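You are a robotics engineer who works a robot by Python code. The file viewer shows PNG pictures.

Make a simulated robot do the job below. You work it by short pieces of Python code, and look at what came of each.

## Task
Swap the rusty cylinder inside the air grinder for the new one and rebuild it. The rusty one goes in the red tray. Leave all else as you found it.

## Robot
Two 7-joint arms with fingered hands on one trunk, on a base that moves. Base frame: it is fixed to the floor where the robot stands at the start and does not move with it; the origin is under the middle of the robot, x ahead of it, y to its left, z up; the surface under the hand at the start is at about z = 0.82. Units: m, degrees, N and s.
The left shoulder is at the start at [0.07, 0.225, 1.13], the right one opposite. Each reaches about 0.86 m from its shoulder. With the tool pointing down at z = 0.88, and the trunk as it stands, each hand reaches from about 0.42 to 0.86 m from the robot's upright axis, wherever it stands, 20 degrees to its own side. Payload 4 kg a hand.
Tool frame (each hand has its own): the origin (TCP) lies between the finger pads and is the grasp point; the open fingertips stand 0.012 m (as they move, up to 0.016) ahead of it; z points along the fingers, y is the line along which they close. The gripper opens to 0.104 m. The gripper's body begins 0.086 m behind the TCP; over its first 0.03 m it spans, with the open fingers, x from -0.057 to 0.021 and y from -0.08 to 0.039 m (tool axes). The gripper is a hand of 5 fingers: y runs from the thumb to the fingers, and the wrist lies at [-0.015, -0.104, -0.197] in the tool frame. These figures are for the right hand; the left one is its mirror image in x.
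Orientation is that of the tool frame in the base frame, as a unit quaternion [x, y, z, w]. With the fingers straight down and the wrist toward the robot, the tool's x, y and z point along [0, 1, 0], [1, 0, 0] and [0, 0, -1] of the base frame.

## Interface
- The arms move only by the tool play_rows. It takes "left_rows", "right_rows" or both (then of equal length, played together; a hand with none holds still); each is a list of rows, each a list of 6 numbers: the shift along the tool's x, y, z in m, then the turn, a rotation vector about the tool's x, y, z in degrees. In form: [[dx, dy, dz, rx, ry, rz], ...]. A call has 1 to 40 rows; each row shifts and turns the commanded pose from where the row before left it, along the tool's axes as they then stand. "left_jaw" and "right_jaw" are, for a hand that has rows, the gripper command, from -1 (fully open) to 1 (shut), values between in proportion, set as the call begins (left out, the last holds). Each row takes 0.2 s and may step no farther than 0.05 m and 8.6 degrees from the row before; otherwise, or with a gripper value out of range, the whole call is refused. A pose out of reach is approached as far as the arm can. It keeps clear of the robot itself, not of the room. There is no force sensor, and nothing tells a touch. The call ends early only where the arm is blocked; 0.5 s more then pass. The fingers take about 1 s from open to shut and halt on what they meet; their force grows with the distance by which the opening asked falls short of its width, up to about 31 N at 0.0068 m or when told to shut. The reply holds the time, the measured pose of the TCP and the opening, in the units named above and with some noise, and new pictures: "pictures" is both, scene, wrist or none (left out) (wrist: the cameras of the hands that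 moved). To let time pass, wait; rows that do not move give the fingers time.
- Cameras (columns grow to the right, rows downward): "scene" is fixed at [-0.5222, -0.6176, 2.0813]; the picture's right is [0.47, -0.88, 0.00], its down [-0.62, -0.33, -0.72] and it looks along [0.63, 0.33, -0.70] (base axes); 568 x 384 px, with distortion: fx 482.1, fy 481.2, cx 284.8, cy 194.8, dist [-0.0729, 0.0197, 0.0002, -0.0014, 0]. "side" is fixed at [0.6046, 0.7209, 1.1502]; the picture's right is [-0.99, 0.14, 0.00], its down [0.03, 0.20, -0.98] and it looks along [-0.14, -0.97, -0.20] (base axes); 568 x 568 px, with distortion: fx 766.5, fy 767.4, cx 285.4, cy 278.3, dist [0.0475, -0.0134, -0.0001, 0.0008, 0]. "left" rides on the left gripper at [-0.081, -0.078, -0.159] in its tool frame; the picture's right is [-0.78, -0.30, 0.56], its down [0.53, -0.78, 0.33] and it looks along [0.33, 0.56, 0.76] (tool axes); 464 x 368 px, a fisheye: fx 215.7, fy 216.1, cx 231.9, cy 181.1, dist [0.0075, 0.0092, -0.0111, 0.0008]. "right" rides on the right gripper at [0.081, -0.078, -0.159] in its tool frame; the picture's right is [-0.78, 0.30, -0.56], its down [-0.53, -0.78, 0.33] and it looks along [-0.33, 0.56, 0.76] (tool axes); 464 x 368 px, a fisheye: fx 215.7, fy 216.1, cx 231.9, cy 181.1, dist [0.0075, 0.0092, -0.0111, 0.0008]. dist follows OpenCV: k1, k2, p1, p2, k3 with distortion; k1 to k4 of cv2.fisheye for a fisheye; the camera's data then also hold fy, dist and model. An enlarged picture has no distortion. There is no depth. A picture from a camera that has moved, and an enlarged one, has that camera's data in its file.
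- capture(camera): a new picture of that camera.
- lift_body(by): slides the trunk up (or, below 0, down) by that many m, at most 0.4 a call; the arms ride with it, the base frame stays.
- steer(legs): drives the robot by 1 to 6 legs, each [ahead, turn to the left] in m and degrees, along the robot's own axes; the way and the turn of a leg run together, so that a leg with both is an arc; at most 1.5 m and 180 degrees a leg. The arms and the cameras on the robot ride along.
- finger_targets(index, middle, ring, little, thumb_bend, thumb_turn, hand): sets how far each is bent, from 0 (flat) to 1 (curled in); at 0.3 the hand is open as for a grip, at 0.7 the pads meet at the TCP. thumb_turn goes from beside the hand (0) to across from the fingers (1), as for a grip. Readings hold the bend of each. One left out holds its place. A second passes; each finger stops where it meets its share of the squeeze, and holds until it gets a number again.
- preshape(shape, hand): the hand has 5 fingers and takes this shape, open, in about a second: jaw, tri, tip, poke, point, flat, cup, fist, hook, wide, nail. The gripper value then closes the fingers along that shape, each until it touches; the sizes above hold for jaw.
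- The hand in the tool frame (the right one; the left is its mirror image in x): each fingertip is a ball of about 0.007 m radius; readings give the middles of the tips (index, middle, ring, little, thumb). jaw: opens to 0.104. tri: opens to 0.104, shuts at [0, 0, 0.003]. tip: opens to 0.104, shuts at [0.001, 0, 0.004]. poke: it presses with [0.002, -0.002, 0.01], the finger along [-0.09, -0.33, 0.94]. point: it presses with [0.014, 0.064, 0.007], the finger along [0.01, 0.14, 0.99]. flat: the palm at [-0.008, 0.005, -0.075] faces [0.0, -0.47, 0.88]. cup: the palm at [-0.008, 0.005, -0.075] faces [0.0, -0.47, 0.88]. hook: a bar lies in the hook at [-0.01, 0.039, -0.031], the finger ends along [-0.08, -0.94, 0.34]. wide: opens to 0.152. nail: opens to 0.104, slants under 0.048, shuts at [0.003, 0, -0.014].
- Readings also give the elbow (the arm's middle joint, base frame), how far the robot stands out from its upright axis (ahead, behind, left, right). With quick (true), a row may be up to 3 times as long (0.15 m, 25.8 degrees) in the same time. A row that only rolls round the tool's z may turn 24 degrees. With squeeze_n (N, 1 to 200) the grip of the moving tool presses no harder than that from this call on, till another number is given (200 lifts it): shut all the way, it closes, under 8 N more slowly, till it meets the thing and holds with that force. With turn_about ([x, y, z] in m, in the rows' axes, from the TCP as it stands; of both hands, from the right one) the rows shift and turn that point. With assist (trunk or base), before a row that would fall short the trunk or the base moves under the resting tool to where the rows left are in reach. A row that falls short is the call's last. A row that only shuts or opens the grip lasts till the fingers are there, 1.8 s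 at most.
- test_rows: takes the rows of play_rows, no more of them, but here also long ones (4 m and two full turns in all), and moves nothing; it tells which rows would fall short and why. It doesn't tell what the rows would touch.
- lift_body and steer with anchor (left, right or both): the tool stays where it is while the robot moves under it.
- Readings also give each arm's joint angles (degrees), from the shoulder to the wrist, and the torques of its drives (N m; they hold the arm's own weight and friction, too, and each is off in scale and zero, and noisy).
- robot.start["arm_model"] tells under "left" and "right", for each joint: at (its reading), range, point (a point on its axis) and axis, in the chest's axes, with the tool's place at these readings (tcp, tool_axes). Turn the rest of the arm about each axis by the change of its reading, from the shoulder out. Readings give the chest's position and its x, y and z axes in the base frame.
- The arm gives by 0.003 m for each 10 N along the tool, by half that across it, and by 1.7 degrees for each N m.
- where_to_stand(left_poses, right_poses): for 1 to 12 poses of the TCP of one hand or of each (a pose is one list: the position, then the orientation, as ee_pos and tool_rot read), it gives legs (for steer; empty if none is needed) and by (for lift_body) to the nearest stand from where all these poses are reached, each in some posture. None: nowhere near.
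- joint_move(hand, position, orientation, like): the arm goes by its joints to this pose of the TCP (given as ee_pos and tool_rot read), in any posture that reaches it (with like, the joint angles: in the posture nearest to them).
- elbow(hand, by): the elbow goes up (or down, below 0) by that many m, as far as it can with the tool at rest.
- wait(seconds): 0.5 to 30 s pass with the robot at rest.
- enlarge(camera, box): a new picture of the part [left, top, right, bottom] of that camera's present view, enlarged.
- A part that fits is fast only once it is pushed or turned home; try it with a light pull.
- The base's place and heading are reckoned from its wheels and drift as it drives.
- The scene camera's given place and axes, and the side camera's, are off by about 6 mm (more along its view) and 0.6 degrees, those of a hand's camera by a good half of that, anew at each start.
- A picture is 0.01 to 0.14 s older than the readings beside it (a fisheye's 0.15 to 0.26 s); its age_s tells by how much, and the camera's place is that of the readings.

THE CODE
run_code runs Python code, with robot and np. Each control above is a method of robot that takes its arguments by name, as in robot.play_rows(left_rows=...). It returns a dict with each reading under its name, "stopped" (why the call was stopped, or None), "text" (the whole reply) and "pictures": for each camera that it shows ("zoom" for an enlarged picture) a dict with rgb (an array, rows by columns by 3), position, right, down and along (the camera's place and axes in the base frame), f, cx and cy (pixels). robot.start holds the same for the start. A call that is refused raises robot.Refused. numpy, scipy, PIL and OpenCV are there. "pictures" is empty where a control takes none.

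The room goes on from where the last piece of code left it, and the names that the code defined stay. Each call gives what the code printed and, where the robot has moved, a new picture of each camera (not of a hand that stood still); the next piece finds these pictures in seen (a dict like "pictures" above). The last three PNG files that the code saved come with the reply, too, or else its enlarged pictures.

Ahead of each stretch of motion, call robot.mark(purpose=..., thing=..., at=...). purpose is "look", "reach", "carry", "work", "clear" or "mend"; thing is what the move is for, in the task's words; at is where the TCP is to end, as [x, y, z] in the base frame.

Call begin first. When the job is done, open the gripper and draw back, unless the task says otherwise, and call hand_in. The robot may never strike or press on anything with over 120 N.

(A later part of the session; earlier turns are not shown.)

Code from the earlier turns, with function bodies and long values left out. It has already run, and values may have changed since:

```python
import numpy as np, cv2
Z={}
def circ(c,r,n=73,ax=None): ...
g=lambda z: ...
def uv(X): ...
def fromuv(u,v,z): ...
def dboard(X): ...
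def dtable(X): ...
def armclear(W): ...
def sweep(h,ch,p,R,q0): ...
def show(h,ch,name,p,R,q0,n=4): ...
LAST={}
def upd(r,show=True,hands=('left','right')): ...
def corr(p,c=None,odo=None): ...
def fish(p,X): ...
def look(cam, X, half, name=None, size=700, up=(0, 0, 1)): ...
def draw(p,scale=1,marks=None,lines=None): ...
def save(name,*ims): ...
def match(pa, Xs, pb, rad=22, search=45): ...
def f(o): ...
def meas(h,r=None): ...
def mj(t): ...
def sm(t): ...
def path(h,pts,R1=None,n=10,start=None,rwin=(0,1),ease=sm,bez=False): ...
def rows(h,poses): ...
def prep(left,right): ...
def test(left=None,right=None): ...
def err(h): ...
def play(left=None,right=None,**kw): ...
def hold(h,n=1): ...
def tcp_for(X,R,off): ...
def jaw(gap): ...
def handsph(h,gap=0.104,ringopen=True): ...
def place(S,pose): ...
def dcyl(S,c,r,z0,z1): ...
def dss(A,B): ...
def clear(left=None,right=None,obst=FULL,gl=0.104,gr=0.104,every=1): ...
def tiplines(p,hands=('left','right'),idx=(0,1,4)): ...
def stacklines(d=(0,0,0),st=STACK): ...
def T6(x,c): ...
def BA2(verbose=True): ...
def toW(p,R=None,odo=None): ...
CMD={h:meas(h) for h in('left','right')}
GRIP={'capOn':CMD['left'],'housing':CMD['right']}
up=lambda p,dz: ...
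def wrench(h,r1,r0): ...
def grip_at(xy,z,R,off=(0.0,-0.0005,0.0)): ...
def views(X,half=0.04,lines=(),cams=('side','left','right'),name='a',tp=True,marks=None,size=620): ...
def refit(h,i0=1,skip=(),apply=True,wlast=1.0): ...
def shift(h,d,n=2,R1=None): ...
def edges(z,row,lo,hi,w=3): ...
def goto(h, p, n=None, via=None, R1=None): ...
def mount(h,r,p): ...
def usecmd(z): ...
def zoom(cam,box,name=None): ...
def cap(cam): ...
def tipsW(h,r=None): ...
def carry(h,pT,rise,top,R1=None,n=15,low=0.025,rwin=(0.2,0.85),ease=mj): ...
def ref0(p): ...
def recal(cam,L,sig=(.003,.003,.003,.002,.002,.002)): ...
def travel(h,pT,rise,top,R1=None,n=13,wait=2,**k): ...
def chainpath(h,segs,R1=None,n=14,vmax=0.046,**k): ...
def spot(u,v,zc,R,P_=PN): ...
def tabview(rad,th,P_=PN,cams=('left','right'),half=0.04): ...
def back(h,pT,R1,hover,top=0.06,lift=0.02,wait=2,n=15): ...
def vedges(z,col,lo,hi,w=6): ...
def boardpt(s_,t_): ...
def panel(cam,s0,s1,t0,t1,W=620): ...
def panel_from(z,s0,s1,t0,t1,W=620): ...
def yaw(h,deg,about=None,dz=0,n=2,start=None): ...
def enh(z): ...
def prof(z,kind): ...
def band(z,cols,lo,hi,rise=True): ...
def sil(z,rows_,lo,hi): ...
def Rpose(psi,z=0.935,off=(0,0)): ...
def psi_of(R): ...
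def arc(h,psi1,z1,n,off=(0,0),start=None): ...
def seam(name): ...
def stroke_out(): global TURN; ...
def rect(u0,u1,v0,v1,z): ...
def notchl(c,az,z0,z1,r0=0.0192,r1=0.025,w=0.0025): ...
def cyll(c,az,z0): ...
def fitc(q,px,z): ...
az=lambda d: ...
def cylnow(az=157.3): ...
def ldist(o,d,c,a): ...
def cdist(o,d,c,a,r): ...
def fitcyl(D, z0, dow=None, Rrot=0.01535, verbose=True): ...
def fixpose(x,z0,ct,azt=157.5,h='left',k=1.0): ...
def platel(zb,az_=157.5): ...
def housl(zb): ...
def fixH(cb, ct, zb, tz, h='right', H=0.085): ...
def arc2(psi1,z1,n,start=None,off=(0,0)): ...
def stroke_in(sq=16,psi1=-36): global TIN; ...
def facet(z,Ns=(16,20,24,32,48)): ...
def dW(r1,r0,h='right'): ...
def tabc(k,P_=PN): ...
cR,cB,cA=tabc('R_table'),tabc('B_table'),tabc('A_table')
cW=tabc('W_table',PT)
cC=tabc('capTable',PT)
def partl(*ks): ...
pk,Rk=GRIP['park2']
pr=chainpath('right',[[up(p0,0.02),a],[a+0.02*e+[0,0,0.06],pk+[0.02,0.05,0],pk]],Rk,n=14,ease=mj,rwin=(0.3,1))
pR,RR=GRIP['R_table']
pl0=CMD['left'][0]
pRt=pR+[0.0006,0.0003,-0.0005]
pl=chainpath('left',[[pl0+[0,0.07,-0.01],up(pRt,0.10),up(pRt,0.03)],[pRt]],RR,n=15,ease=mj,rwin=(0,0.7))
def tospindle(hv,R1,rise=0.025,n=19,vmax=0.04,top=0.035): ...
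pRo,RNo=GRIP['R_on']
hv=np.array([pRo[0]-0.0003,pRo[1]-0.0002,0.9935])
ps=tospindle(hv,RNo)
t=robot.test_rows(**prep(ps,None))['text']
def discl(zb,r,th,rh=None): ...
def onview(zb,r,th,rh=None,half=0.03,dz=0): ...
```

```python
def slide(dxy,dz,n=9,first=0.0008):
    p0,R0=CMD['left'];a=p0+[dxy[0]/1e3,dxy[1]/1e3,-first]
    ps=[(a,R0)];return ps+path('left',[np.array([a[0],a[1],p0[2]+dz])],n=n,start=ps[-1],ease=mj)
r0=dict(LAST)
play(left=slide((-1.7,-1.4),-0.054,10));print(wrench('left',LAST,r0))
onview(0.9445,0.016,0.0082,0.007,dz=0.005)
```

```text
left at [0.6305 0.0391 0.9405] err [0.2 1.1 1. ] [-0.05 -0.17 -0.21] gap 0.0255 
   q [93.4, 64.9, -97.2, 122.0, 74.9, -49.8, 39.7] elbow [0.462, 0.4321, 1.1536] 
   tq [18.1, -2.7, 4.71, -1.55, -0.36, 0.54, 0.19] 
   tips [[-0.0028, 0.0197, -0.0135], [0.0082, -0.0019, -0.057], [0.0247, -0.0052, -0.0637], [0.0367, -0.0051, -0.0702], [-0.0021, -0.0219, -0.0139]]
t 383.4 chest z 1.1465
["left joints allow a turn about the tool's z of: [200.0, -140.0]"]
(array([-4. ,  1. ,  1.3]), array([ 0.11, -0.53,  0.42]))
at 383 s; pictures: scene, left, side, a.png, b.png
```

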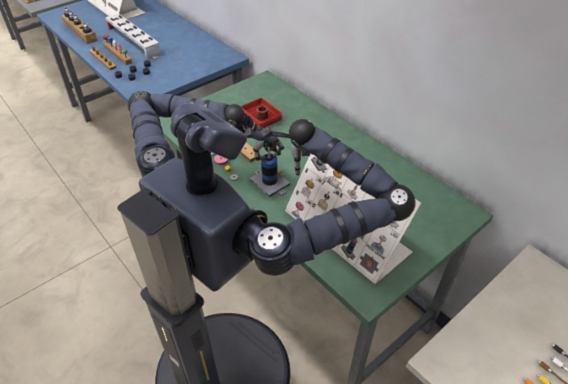

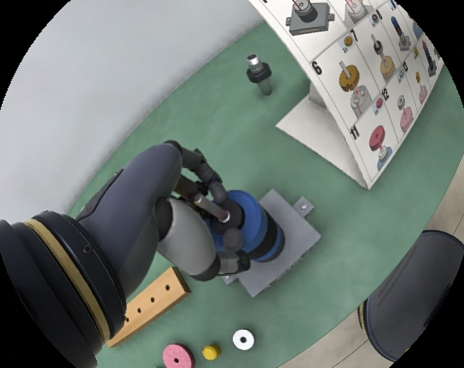

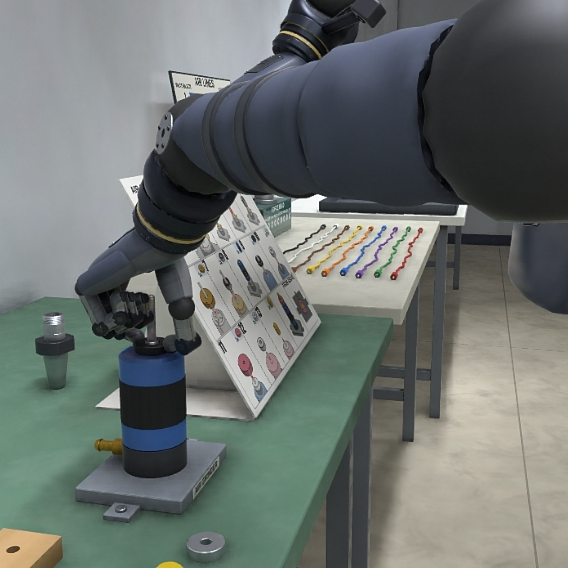

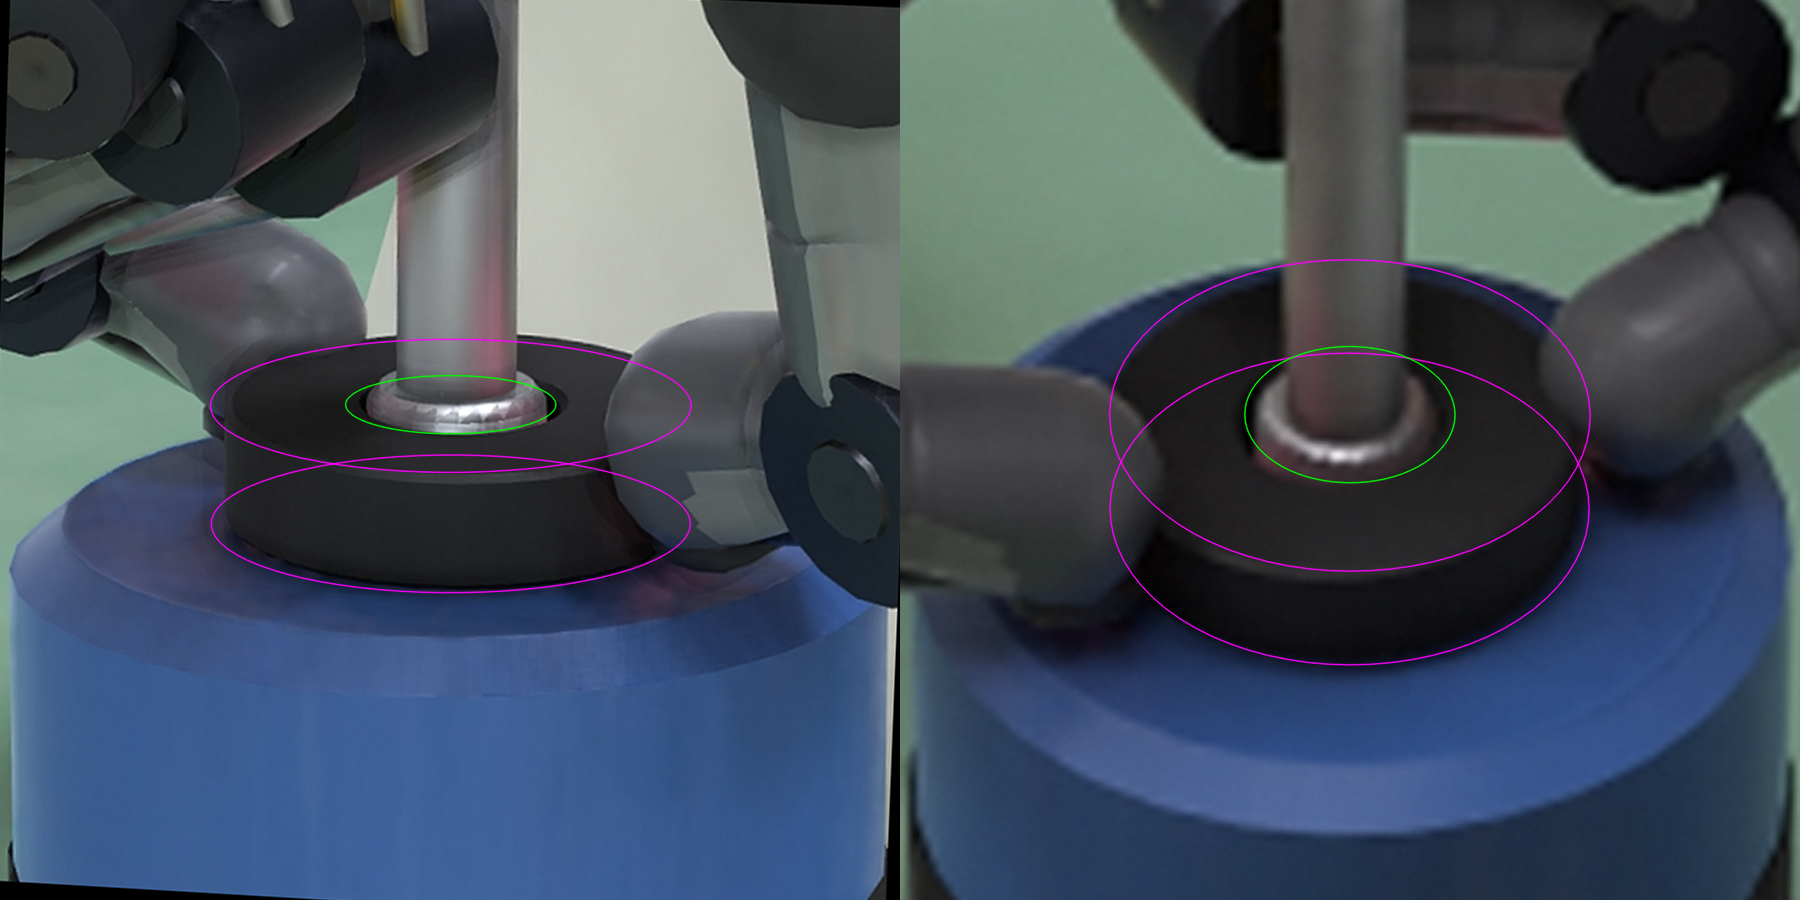

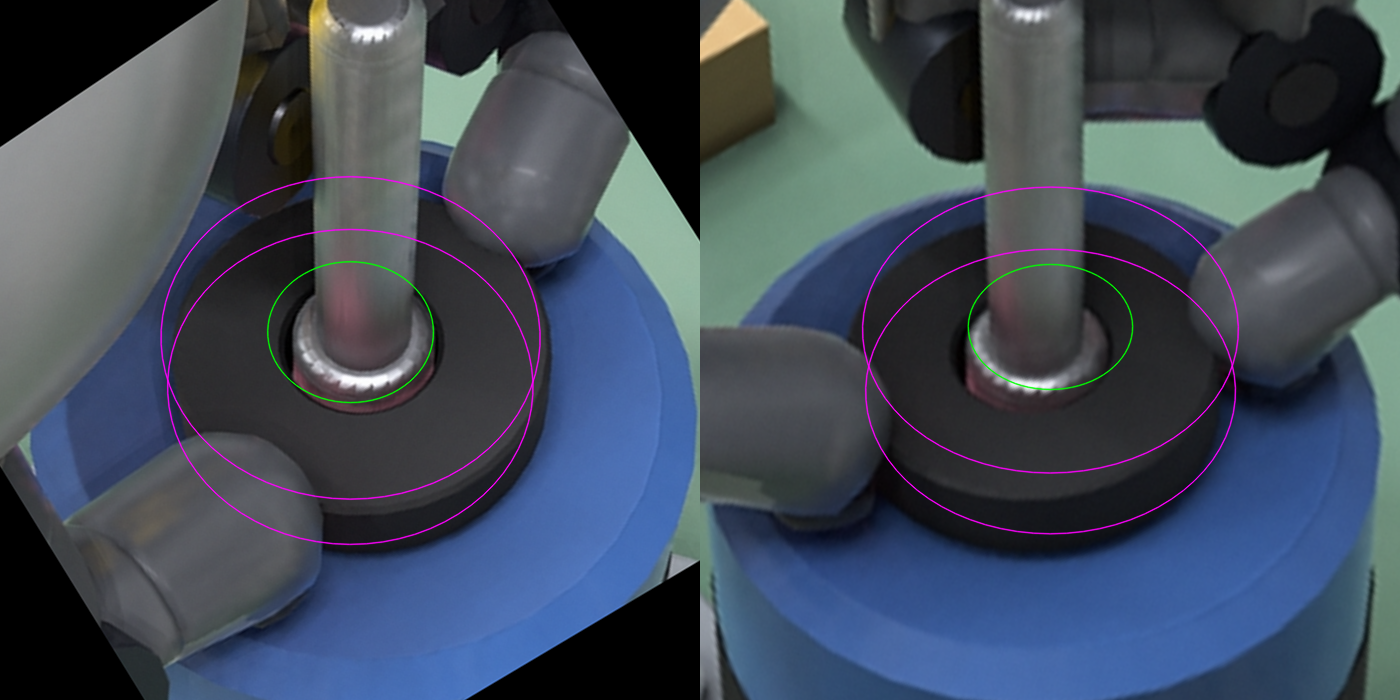

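```python
GRIP['R_on2']=CMD['left']
def offspindle(pT,R1,n=20,out=0.035,rise=0.018,hover=0.03,azx=50):
    p0=CMD['left'][0];e=np.array([np.cos(np.radians(azx)),np.sin(np.radians(azx)),0]);a=p0+out*e+[0,0,rise]
    return chainpath('left',[[p0+0.004*e+[0,0,0.012],a],[a+0.04*e+[0,0,0.008],up(pT,0.13),up(pT,hover)],[pT]],R1,n=n,ease=mj,rwin=(0.3,0.8),vmax=0.045)
pB,RB=GRIP['B_table'];pBt=pB+[-0.0008,-0.0006,0]
ps=offspindle(pBt,RB,n=18);print(np.round([p for p,R in ps],4))
t=robot.test_rows(**prep(ps,None))['text'];assert t.startswith('every row'),t
robot.mark(purpose='clear',thing='black ring',at=[float(v) for v in CMD['left'][0]])
play(left=hold('left',1),left_jaw=jaw(0.040))
robot.mark(purpose='reach',thing='lower flange',at=[float(v) for v in pBt])
play(left=ps)
views(up(cB,0.004),0.04,partl('B'),cams=('left','right'),name='a',size=800)
views(g(0.95),0.04,discl(0.9445,0.016,0.0082),cams=('scene','right'),name='b',tp=False)
```

```text
[[0.6304 0.0382 0.9401]
 [0.6317 0.0396 0.9434]
 [0.6363 0.0451 0.9492]
 [0.6458 0.0564 0.955 ]
 [0.658  0.0749 0.9588]
 [0.6643 0.1032 0.9584]
 [0.668  0.1371 0.9552]
 [0.6702 0.1747 0.9493]
 [0.6713 0.2137 0.9402]
 [0.6716 0.2516 0.9276]
 [0.6714 0.2858 0.9109]
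 [0.6709 0.3128 0.8898]
 [0.6705 0.3285 0.8656]
 [0.6704 0.3326 0.8434]
 [0.6704 0.3326 0.8276]
 [0.6704 0.3326 0.8183]
 [0.6704 0.3326 0.8144]
 [0.6704 0.3326 0.8138]]
left at [0.6307 0.0392 0.9404] err [0.4 1.2 0.9] [-0.05 -0.17 -0.21] gap 0.0411 
   q [93.4, 64.8, -97.2, 122.0, 74.8, -49.8, 39.8] elbow [0.462, 0.4321, 1.1536] 
   tq [18.18, -2.0, 4.84, -1.36, -0.4, 0.7, 0.17] 
   tips [[-0.0006, 0.0264, -0.0142], [0.0078, -0.0041, -0.047], [0.025, -0.0066, -0.0556], [0.0364, -0.0097, -0.063], [-0.0014, -0.0276, -0.0142]]
t 384.9 chest z 1.1464
["left joints allow a turn about the tool's z of: [200.0, -140.0]"]
left at [0.6702 0.3327 0.8129] err [-0.2  0.1 -0.9] [-0.04  0.27 -0.25] gap 0.0411 
   q [75.6, 90.4, -101.1, 96.0, 113.0, -31.4, -23.0] elbow [0.3342, 0.5052, 1.1386] 
   tq [10.97, 3.85, 4.86, -1.59, 0.19, 0.53, 0.14] 
   tips [[-0.0006, 0.0264, -0.0142], [0.0078, -0.0041, -0.047], [0.025, -0.0066, -0.0556], [0.0363, -0.0085, -0.0615], [-0.0014, -0.0276, -0.0142]]
t 388.9 chest z 1.1464
["left joints allow a turn about the tool's z of: [150.0, 0.0]"]
at 389 s; pictures: scene, left, side, a.png, b.png
```

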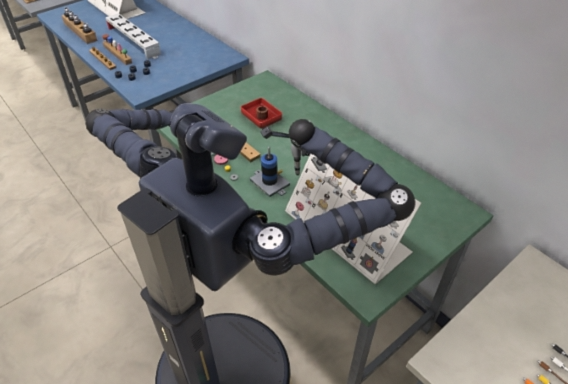

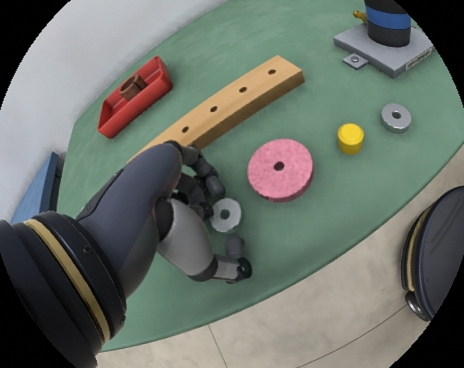

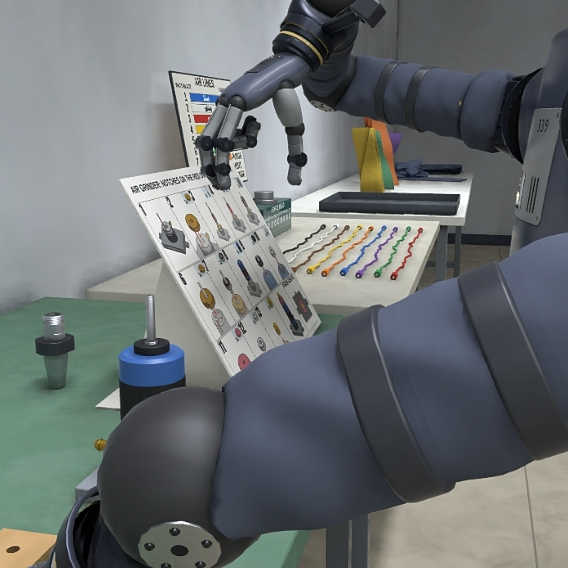

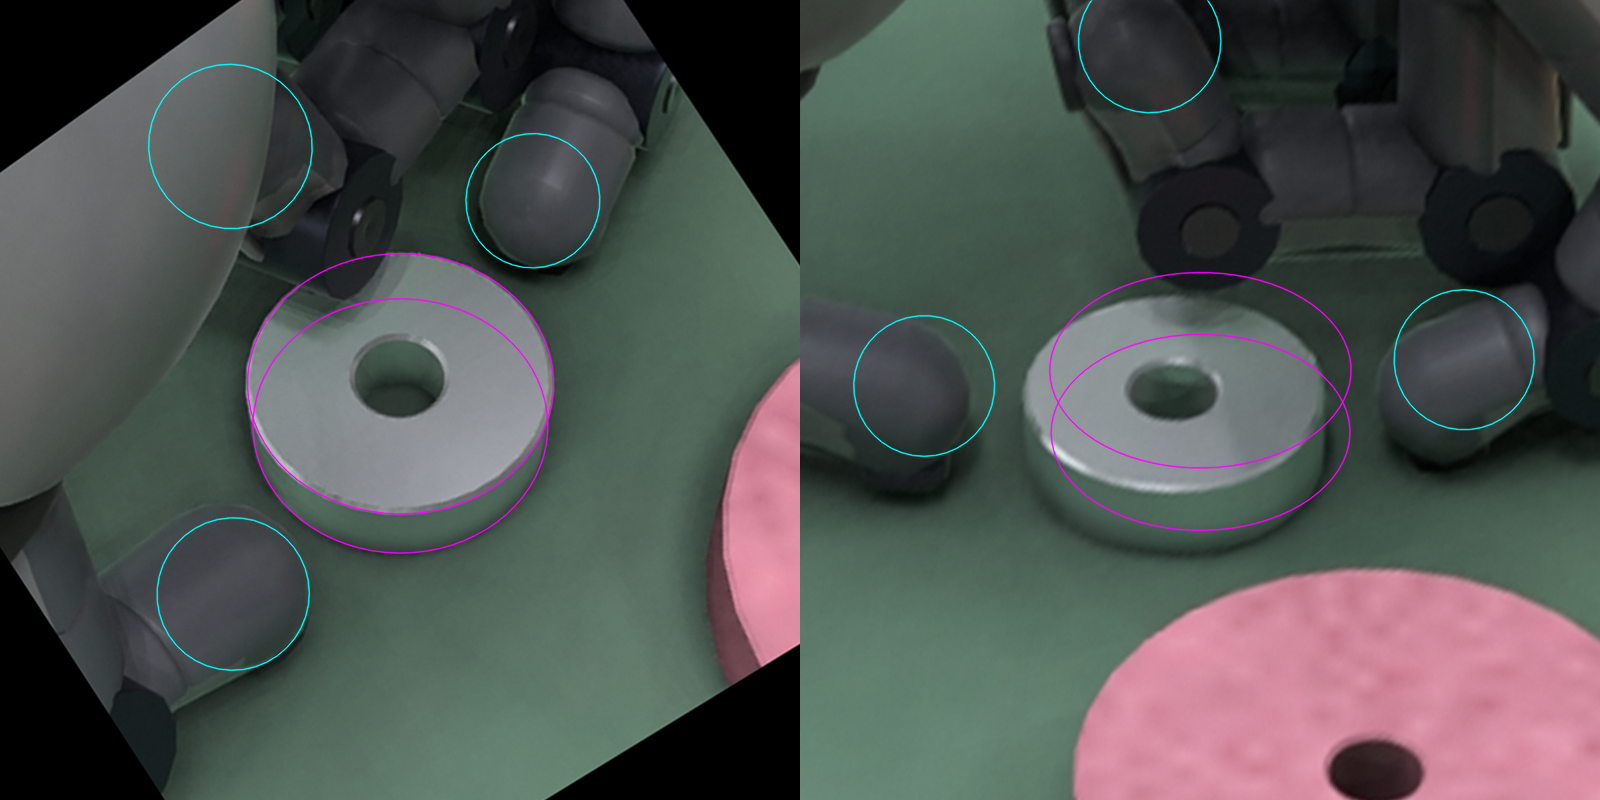

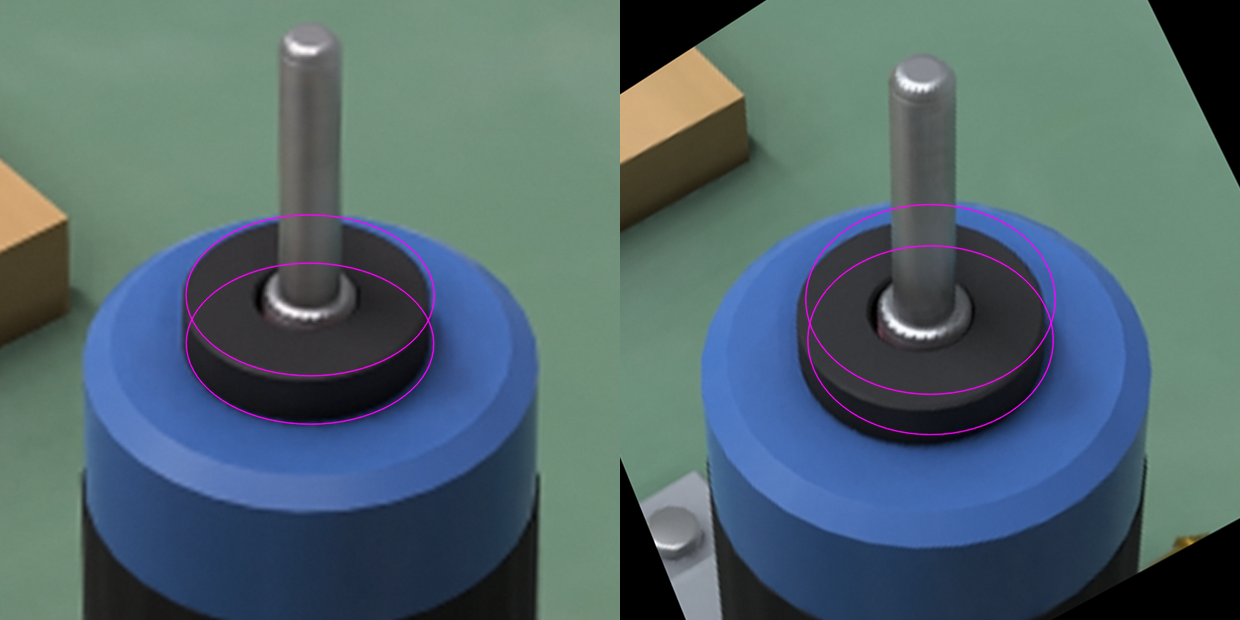

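```python
play(left=shift('left',[0.0004,0.0007,0],1),left_jaw=1,squeeze_n=12)
GRIP['B_pick']=CMD['left']
pb=look('left',up(cB,0.004),0.04,size=700)
save('c',draw(pb,lines=partl('B')))
print(LAST['left_finger_gap'])
```

```text
left at [0.6724 0.3351 0.8129] err [ 1.6  1.8 -0.9] [-0.04  0.27 -0.25] gap 0.0235 
   q [75.6, 90.4, -101.0, 95.6, 113.5, -31.6, -23.6] elbow [0.3343, 0.5066, 1.14] 
   tq [11.86, 4.07, 4.72, -1.03, 0.05, 0.55, 0.21] 
   tips [[-0.0029, 0.0185, -0.0148], [0.0084, -0.0032, -0.0523], [0.0248, -0.0076, -0.0613], [0.0356, -0.0072, -0.0658], [-0.0021, -0.021, -0.015]]
t 390.4 chest z 1.1465
["left joints allow a turn about the tool's z of: [150.0, 0.0]"]
0.0235
at 390 s; pictures: scene, left, side, c.png
```

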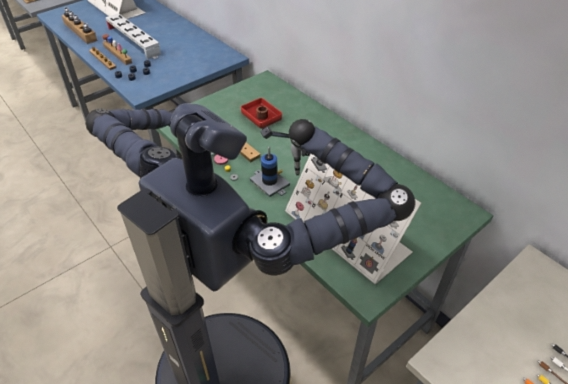

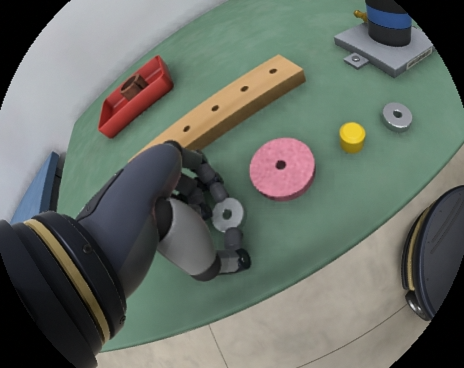

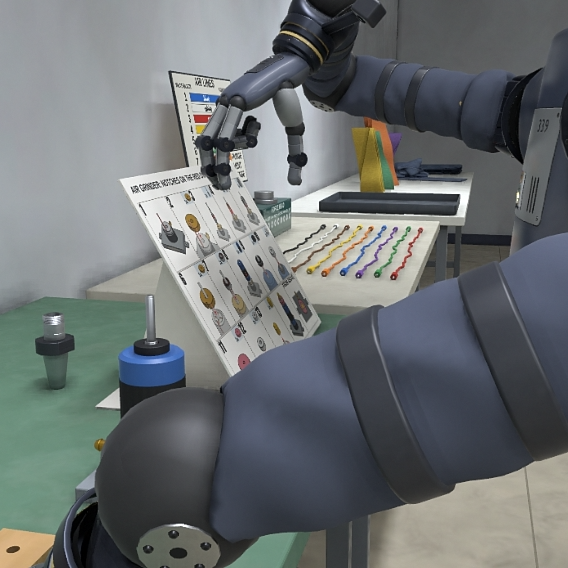

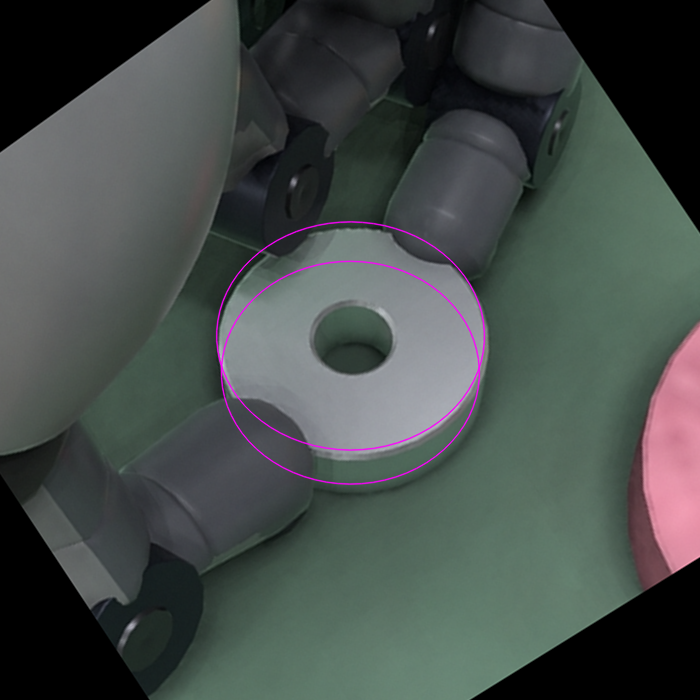

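```python
hv=np.array([0.6320,0.0392,0.9945])
ps=tospindle(hv,RNo)
t=robot.test_rows(**prep(ps,None))['text'];assert t.startswith('every row'),t
robot.mark(purpose='carry',thing='lower flange',at=[0.632,0.0392,0.948])
play(left=ps)
onview(1.000,0.015,0.0082,0.0048)
```

```text
left at [0.6321 0.0411 0.9954] err [0.1 1.9 0.9] [-0.36 -0.06 -0.2 ] gap 0.0229 
   q [91.6, 64.9, -84.1, 121.4, 82.2, -59.4, 36.6] elbow [0.4609, 0.4355, 1.1528] 
   tq [17.55, -1.18, 5.04, -1.76, -0.31, 0.75, 0.14] 
   tips [[-0.0033, 0.0179, -0.0133], [0.0076, -0.0021, -0.0594], [0.0247, -0.0037, -0.0654], [0.0369, -0.0061, -0.0714], [-0.0021, -0.021, -0.015]]
t 394.7 chest z 1.1458
["left joints allow a turn about the tool's z of: [190.0, -160.0]"]
at 395 s; pictures: scene, left, side, a.png, b.png
```

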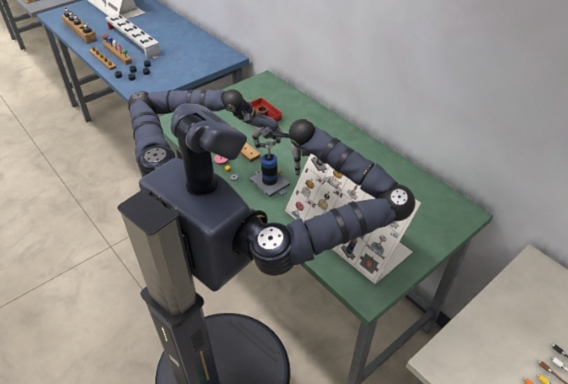

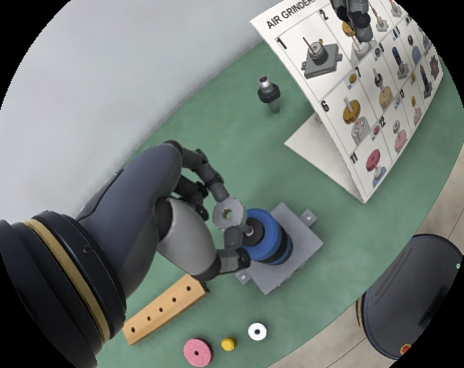

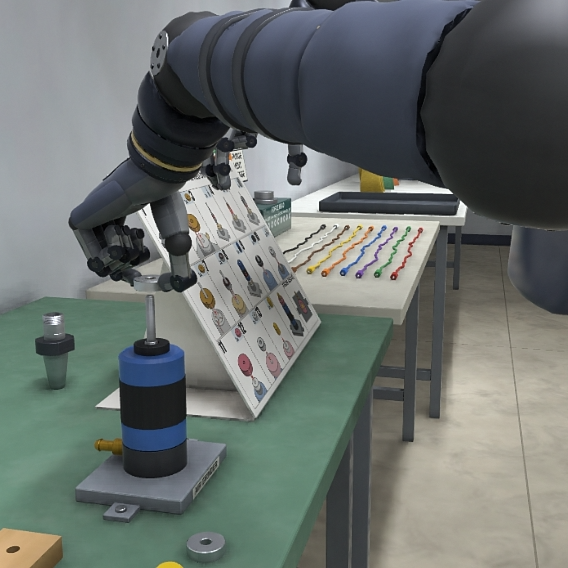

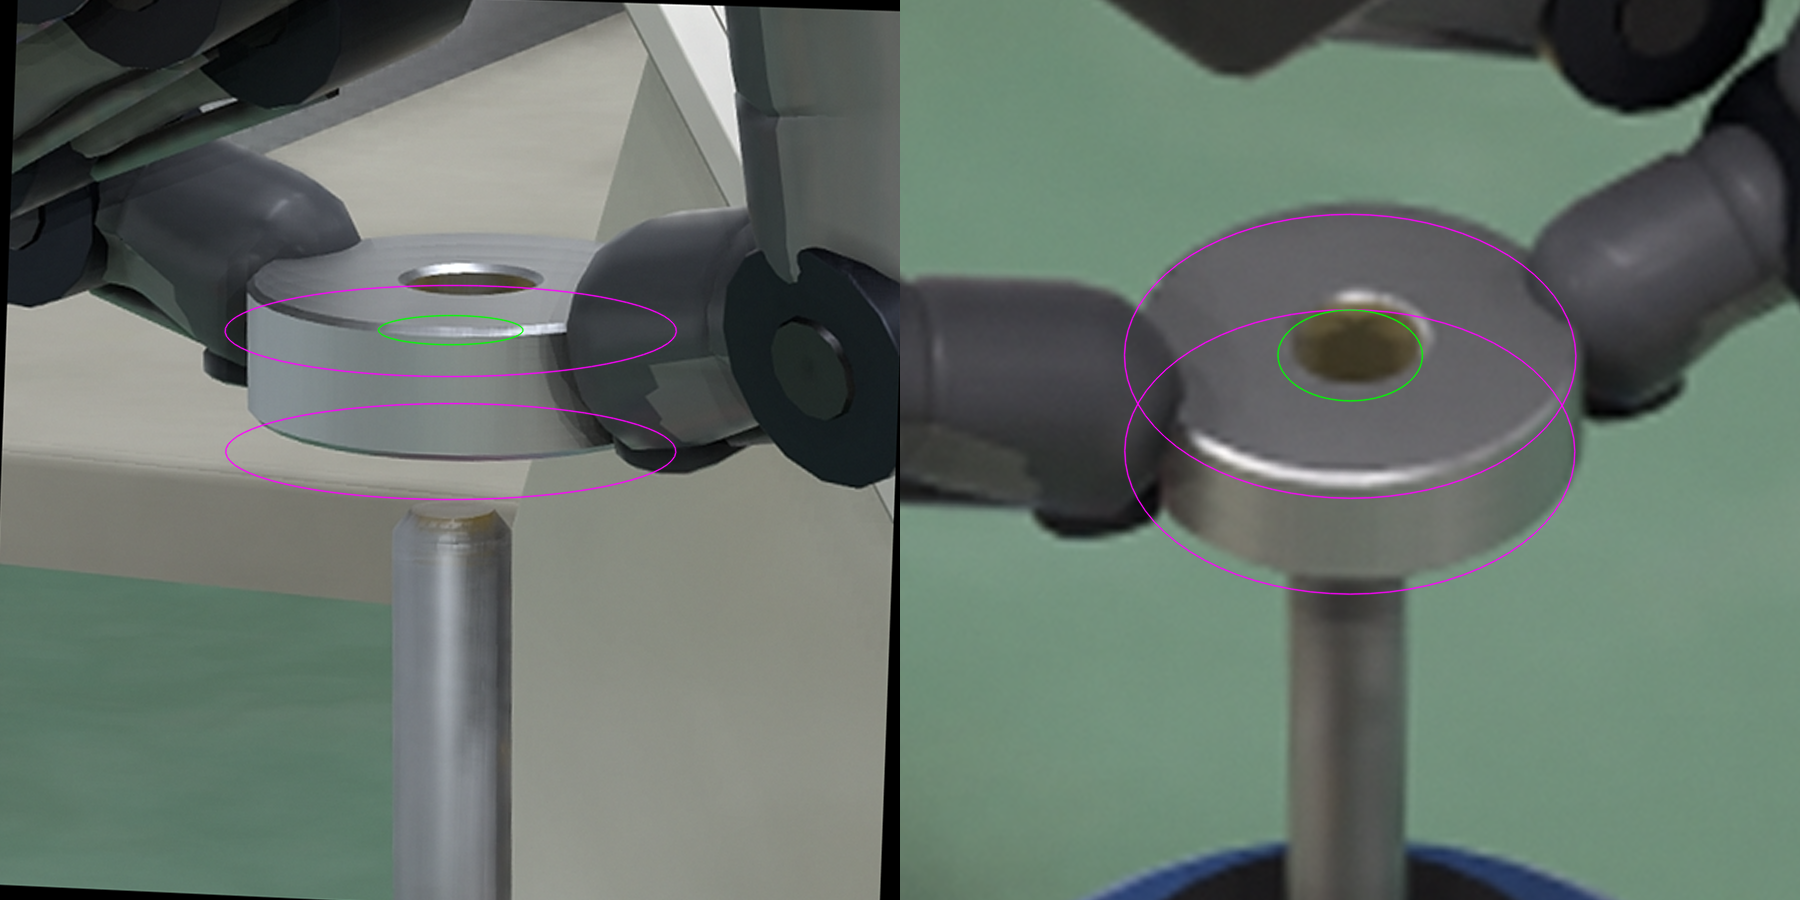

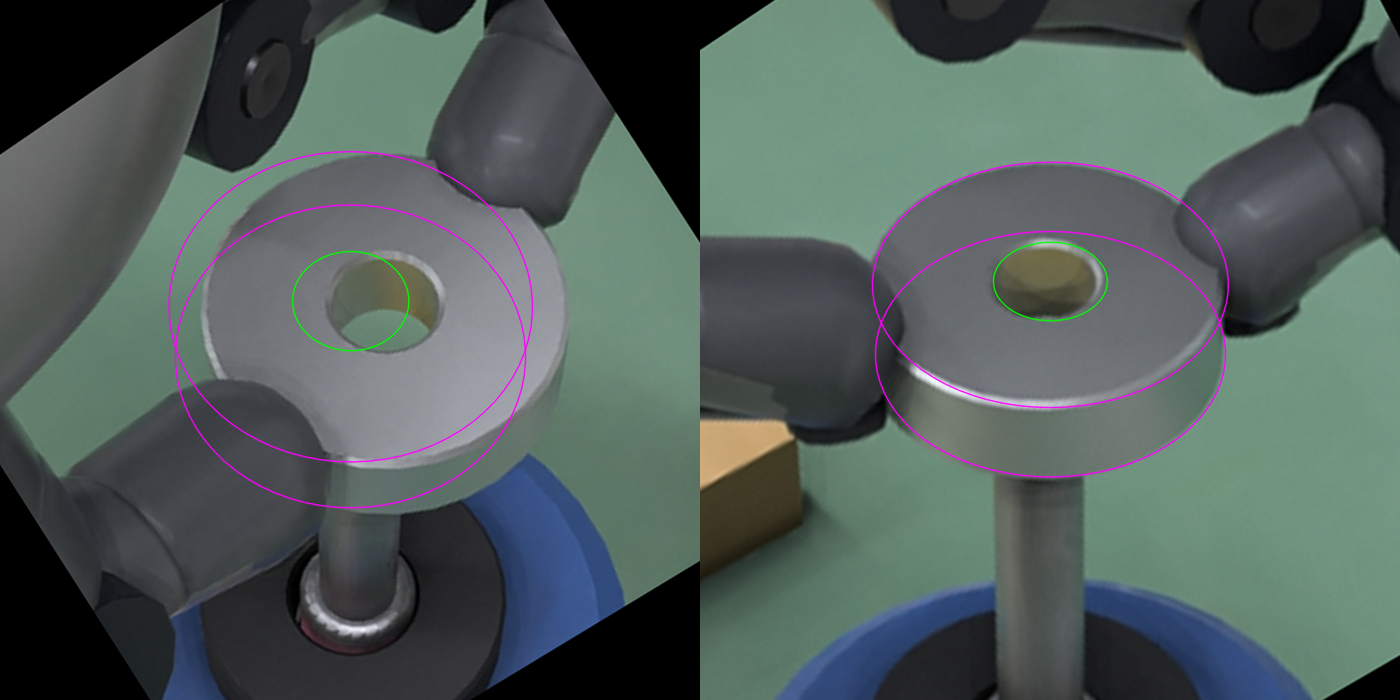

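```python
play(left=shift('left',[0.0013,0.0016,-0.0045],2))
views(g(0.998),0.025,discl(0.998,0.015,0.0082,0.0048),cams=('side','scene'),name='a',tp=False,size=750)
```

```text
left at [0.6338 0.0436 0.9903] err [0.5 2.8 0.3] [-0.41 -0.21 -0.19] gap 0.0229 
   q [91.0, 65.1, -84.3, 121.2, 81.8, -58.8, 36.1] elbow [0.4634, 0.4344, 1.1534] 
   tq [17.67, -1.21, 4.89, -2.15, -0.32, 0.75, 0.14] 
   tips [[-0.0033, 0.0179, -0.0133], [0.0076, -0.0021, -0.0594], [0.0247, -0.0037, -0.0654], [0.0369, -0.0061, -0.0714], [-0.0021, -0.021, -0.015]]
t 395.5 chest z 1.1458
["left joints allow a turn about the tool's z of: [190.0, -160.0]"]
at 395 s; pictures: scene, left, side, a.png
```

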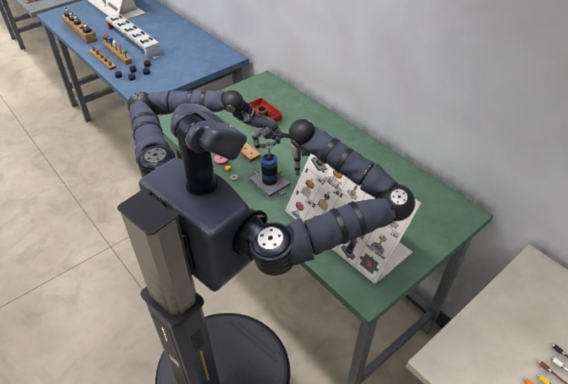

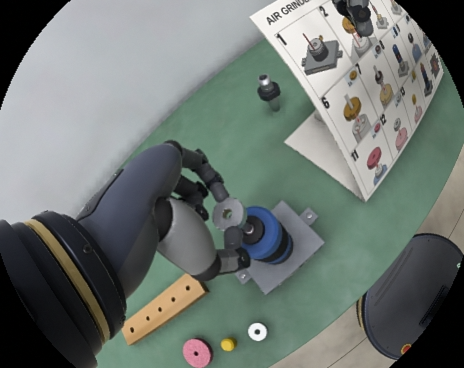

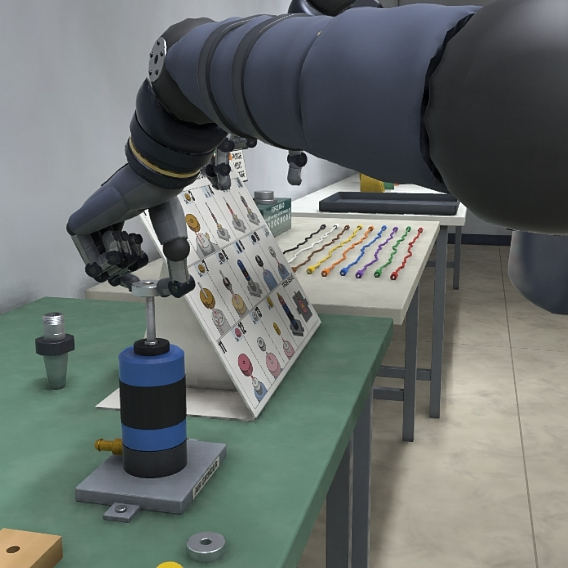

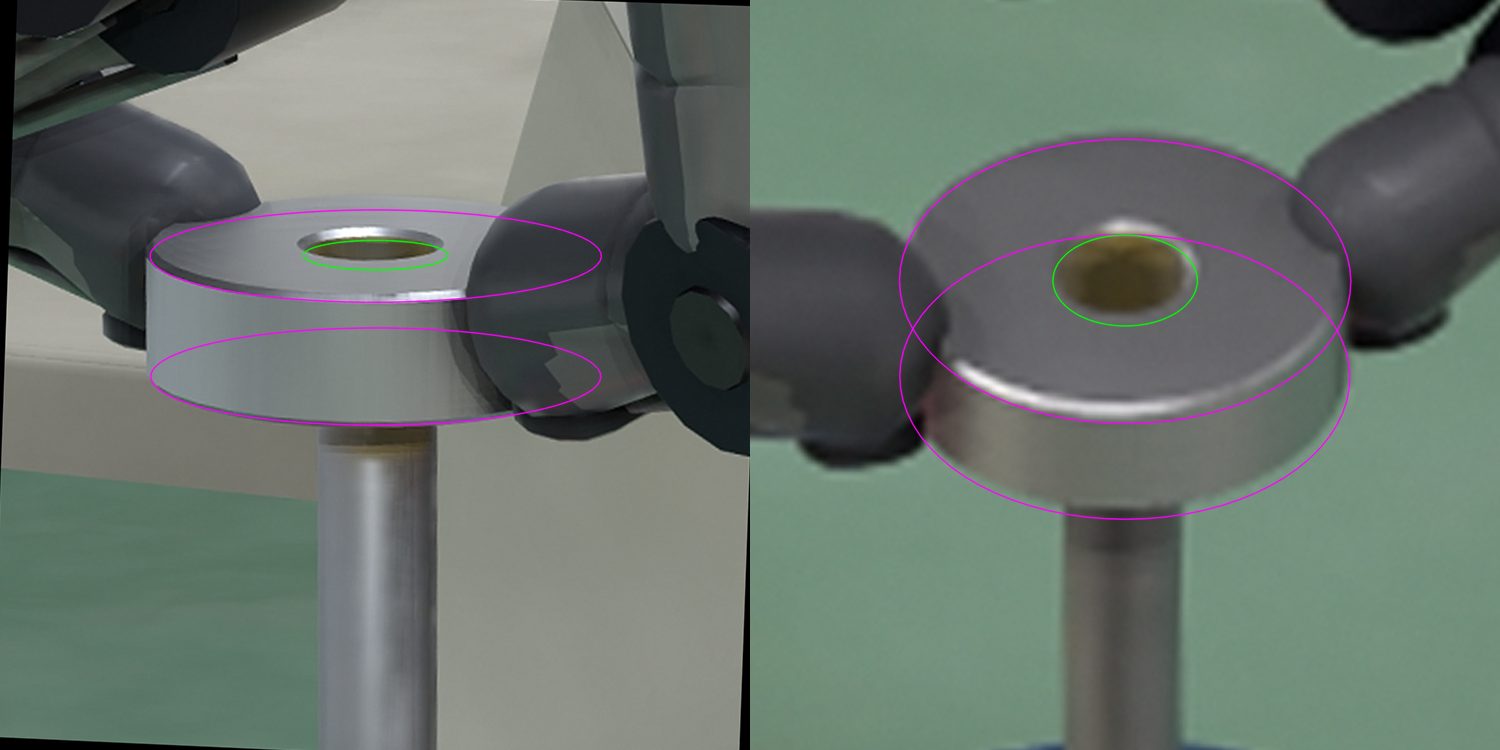

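```python
r0=dict(LAST);p0=CMD['left'][0]
play(left=path('left',[p0+[-0.0002,-0.0002,-0.044]],n=9,ease=mj));print(wrench('left',LAST,r0))
views(g(0.958),0.03,discl(0.9543,0.015,0.0082,0.0048),cams=('side','scene'),name='a',tp=False,size=800)
Wv=look('scene',up(cW,0.01),0.04,size=700);Wr=look('right',up(cW,0.01),0.04,size=700);Wl=look('left',up(cW,0.01),0.04,size=700)
save('b',*[draw(p,lines=partl('W')) for p in(Wv,Wr,Wl)])
```

```text
left at [0.6348 0.0416 0.9462] err [1.7 1.  0.2] [-0.36 -0.06 -0.2 ] gap 0.0229 
   q [85.6, 65.3, -86.5, 121.5, 75.6, -54.0, 37.3] elbow [0.4635, 0.435, 1.1367] 
   tq [18.22, -0.01, 4.99, -1.22, -0.4, 0.68, 0.17] 
   tips [[-0.0033, 0.0179, -0.0133], [0.0076, -0.0021, -0.0594], [0.0247, -0.0037, -0.0654], [0.0369, -0.0061, -0.0714], [-0.0021, -0.021, -0.015]]
t 397.3 chest z 1.1458
["left joints allow a turn about the tool's z of: [200.0, -140.0]"]
(array([-5.3,  3.7,  0.9]), array([-0.54, -1.02,  0.49]))
at 397 s; pictures: scene, left, side, a.png
```

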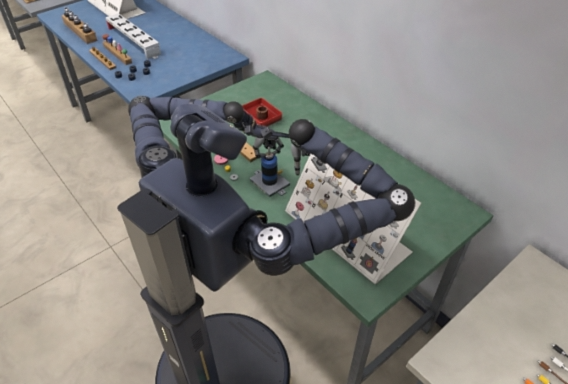

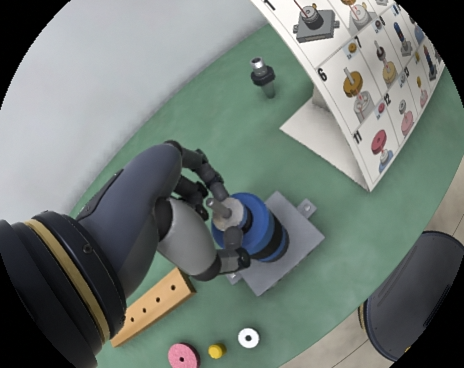

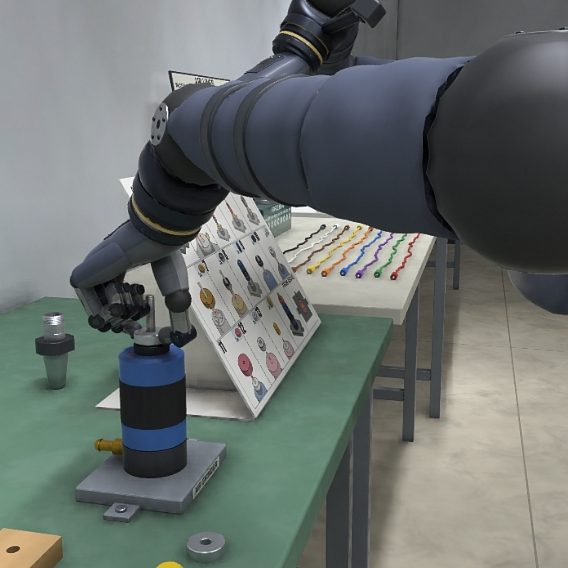

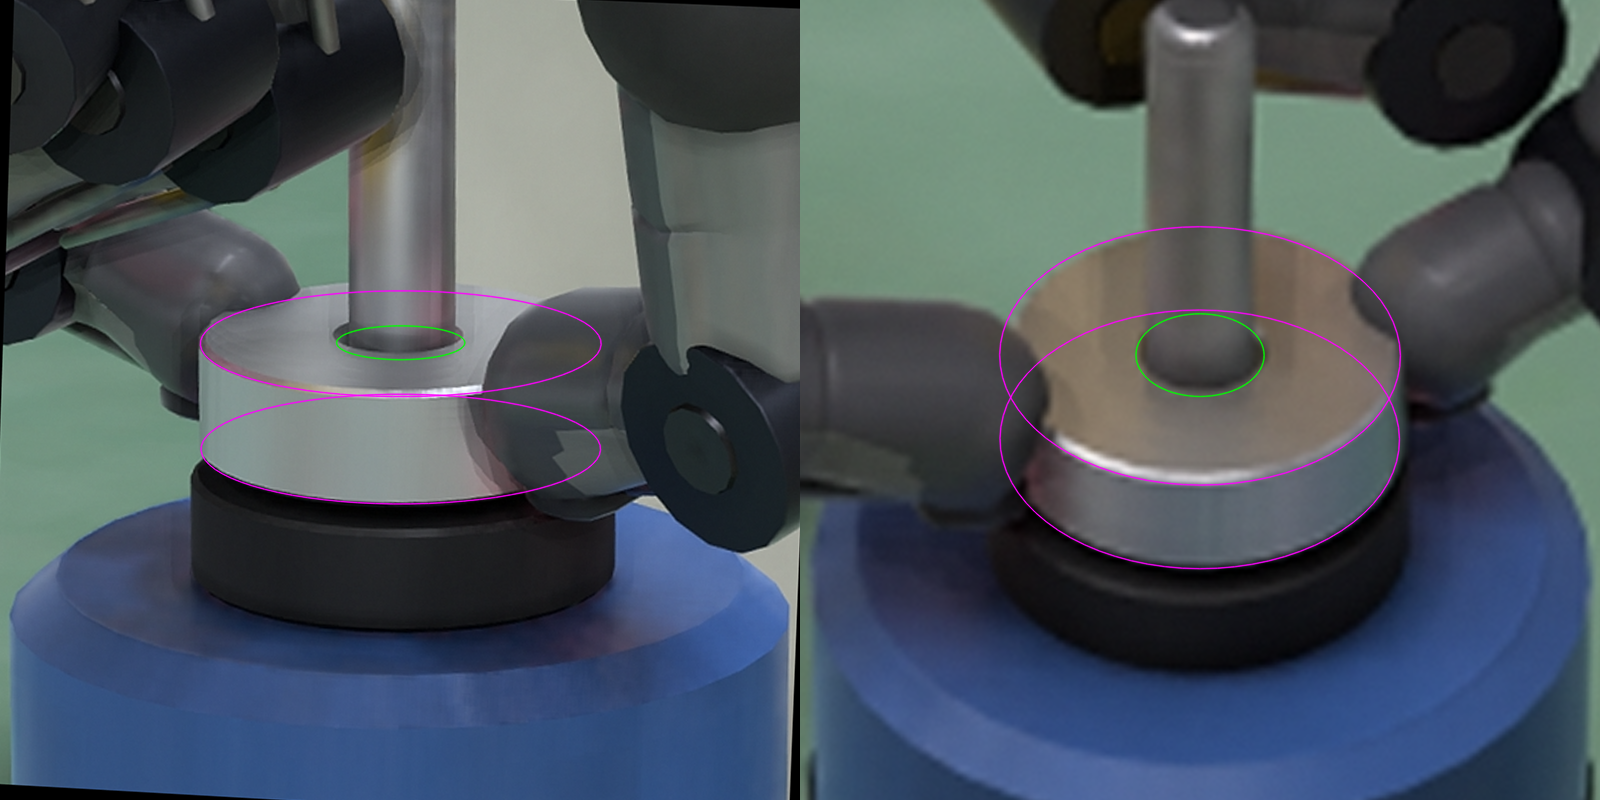

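```python
save('b',*[draw(p,lines=partl('W')) for p in(Wv,Wl)])
Cv=look('scene',up((cC+cA)/2,0.008),0.045,size=800);Cs=look('side',up((cC+cA)/2+[0,-0.01,0],0.008),0.045,size=800)
save('a',*[draw(p,lines=partl('A','C')) for p in(Cv,Cs)])
```

```text
at 397 s; pictures: b.png, a.png
```

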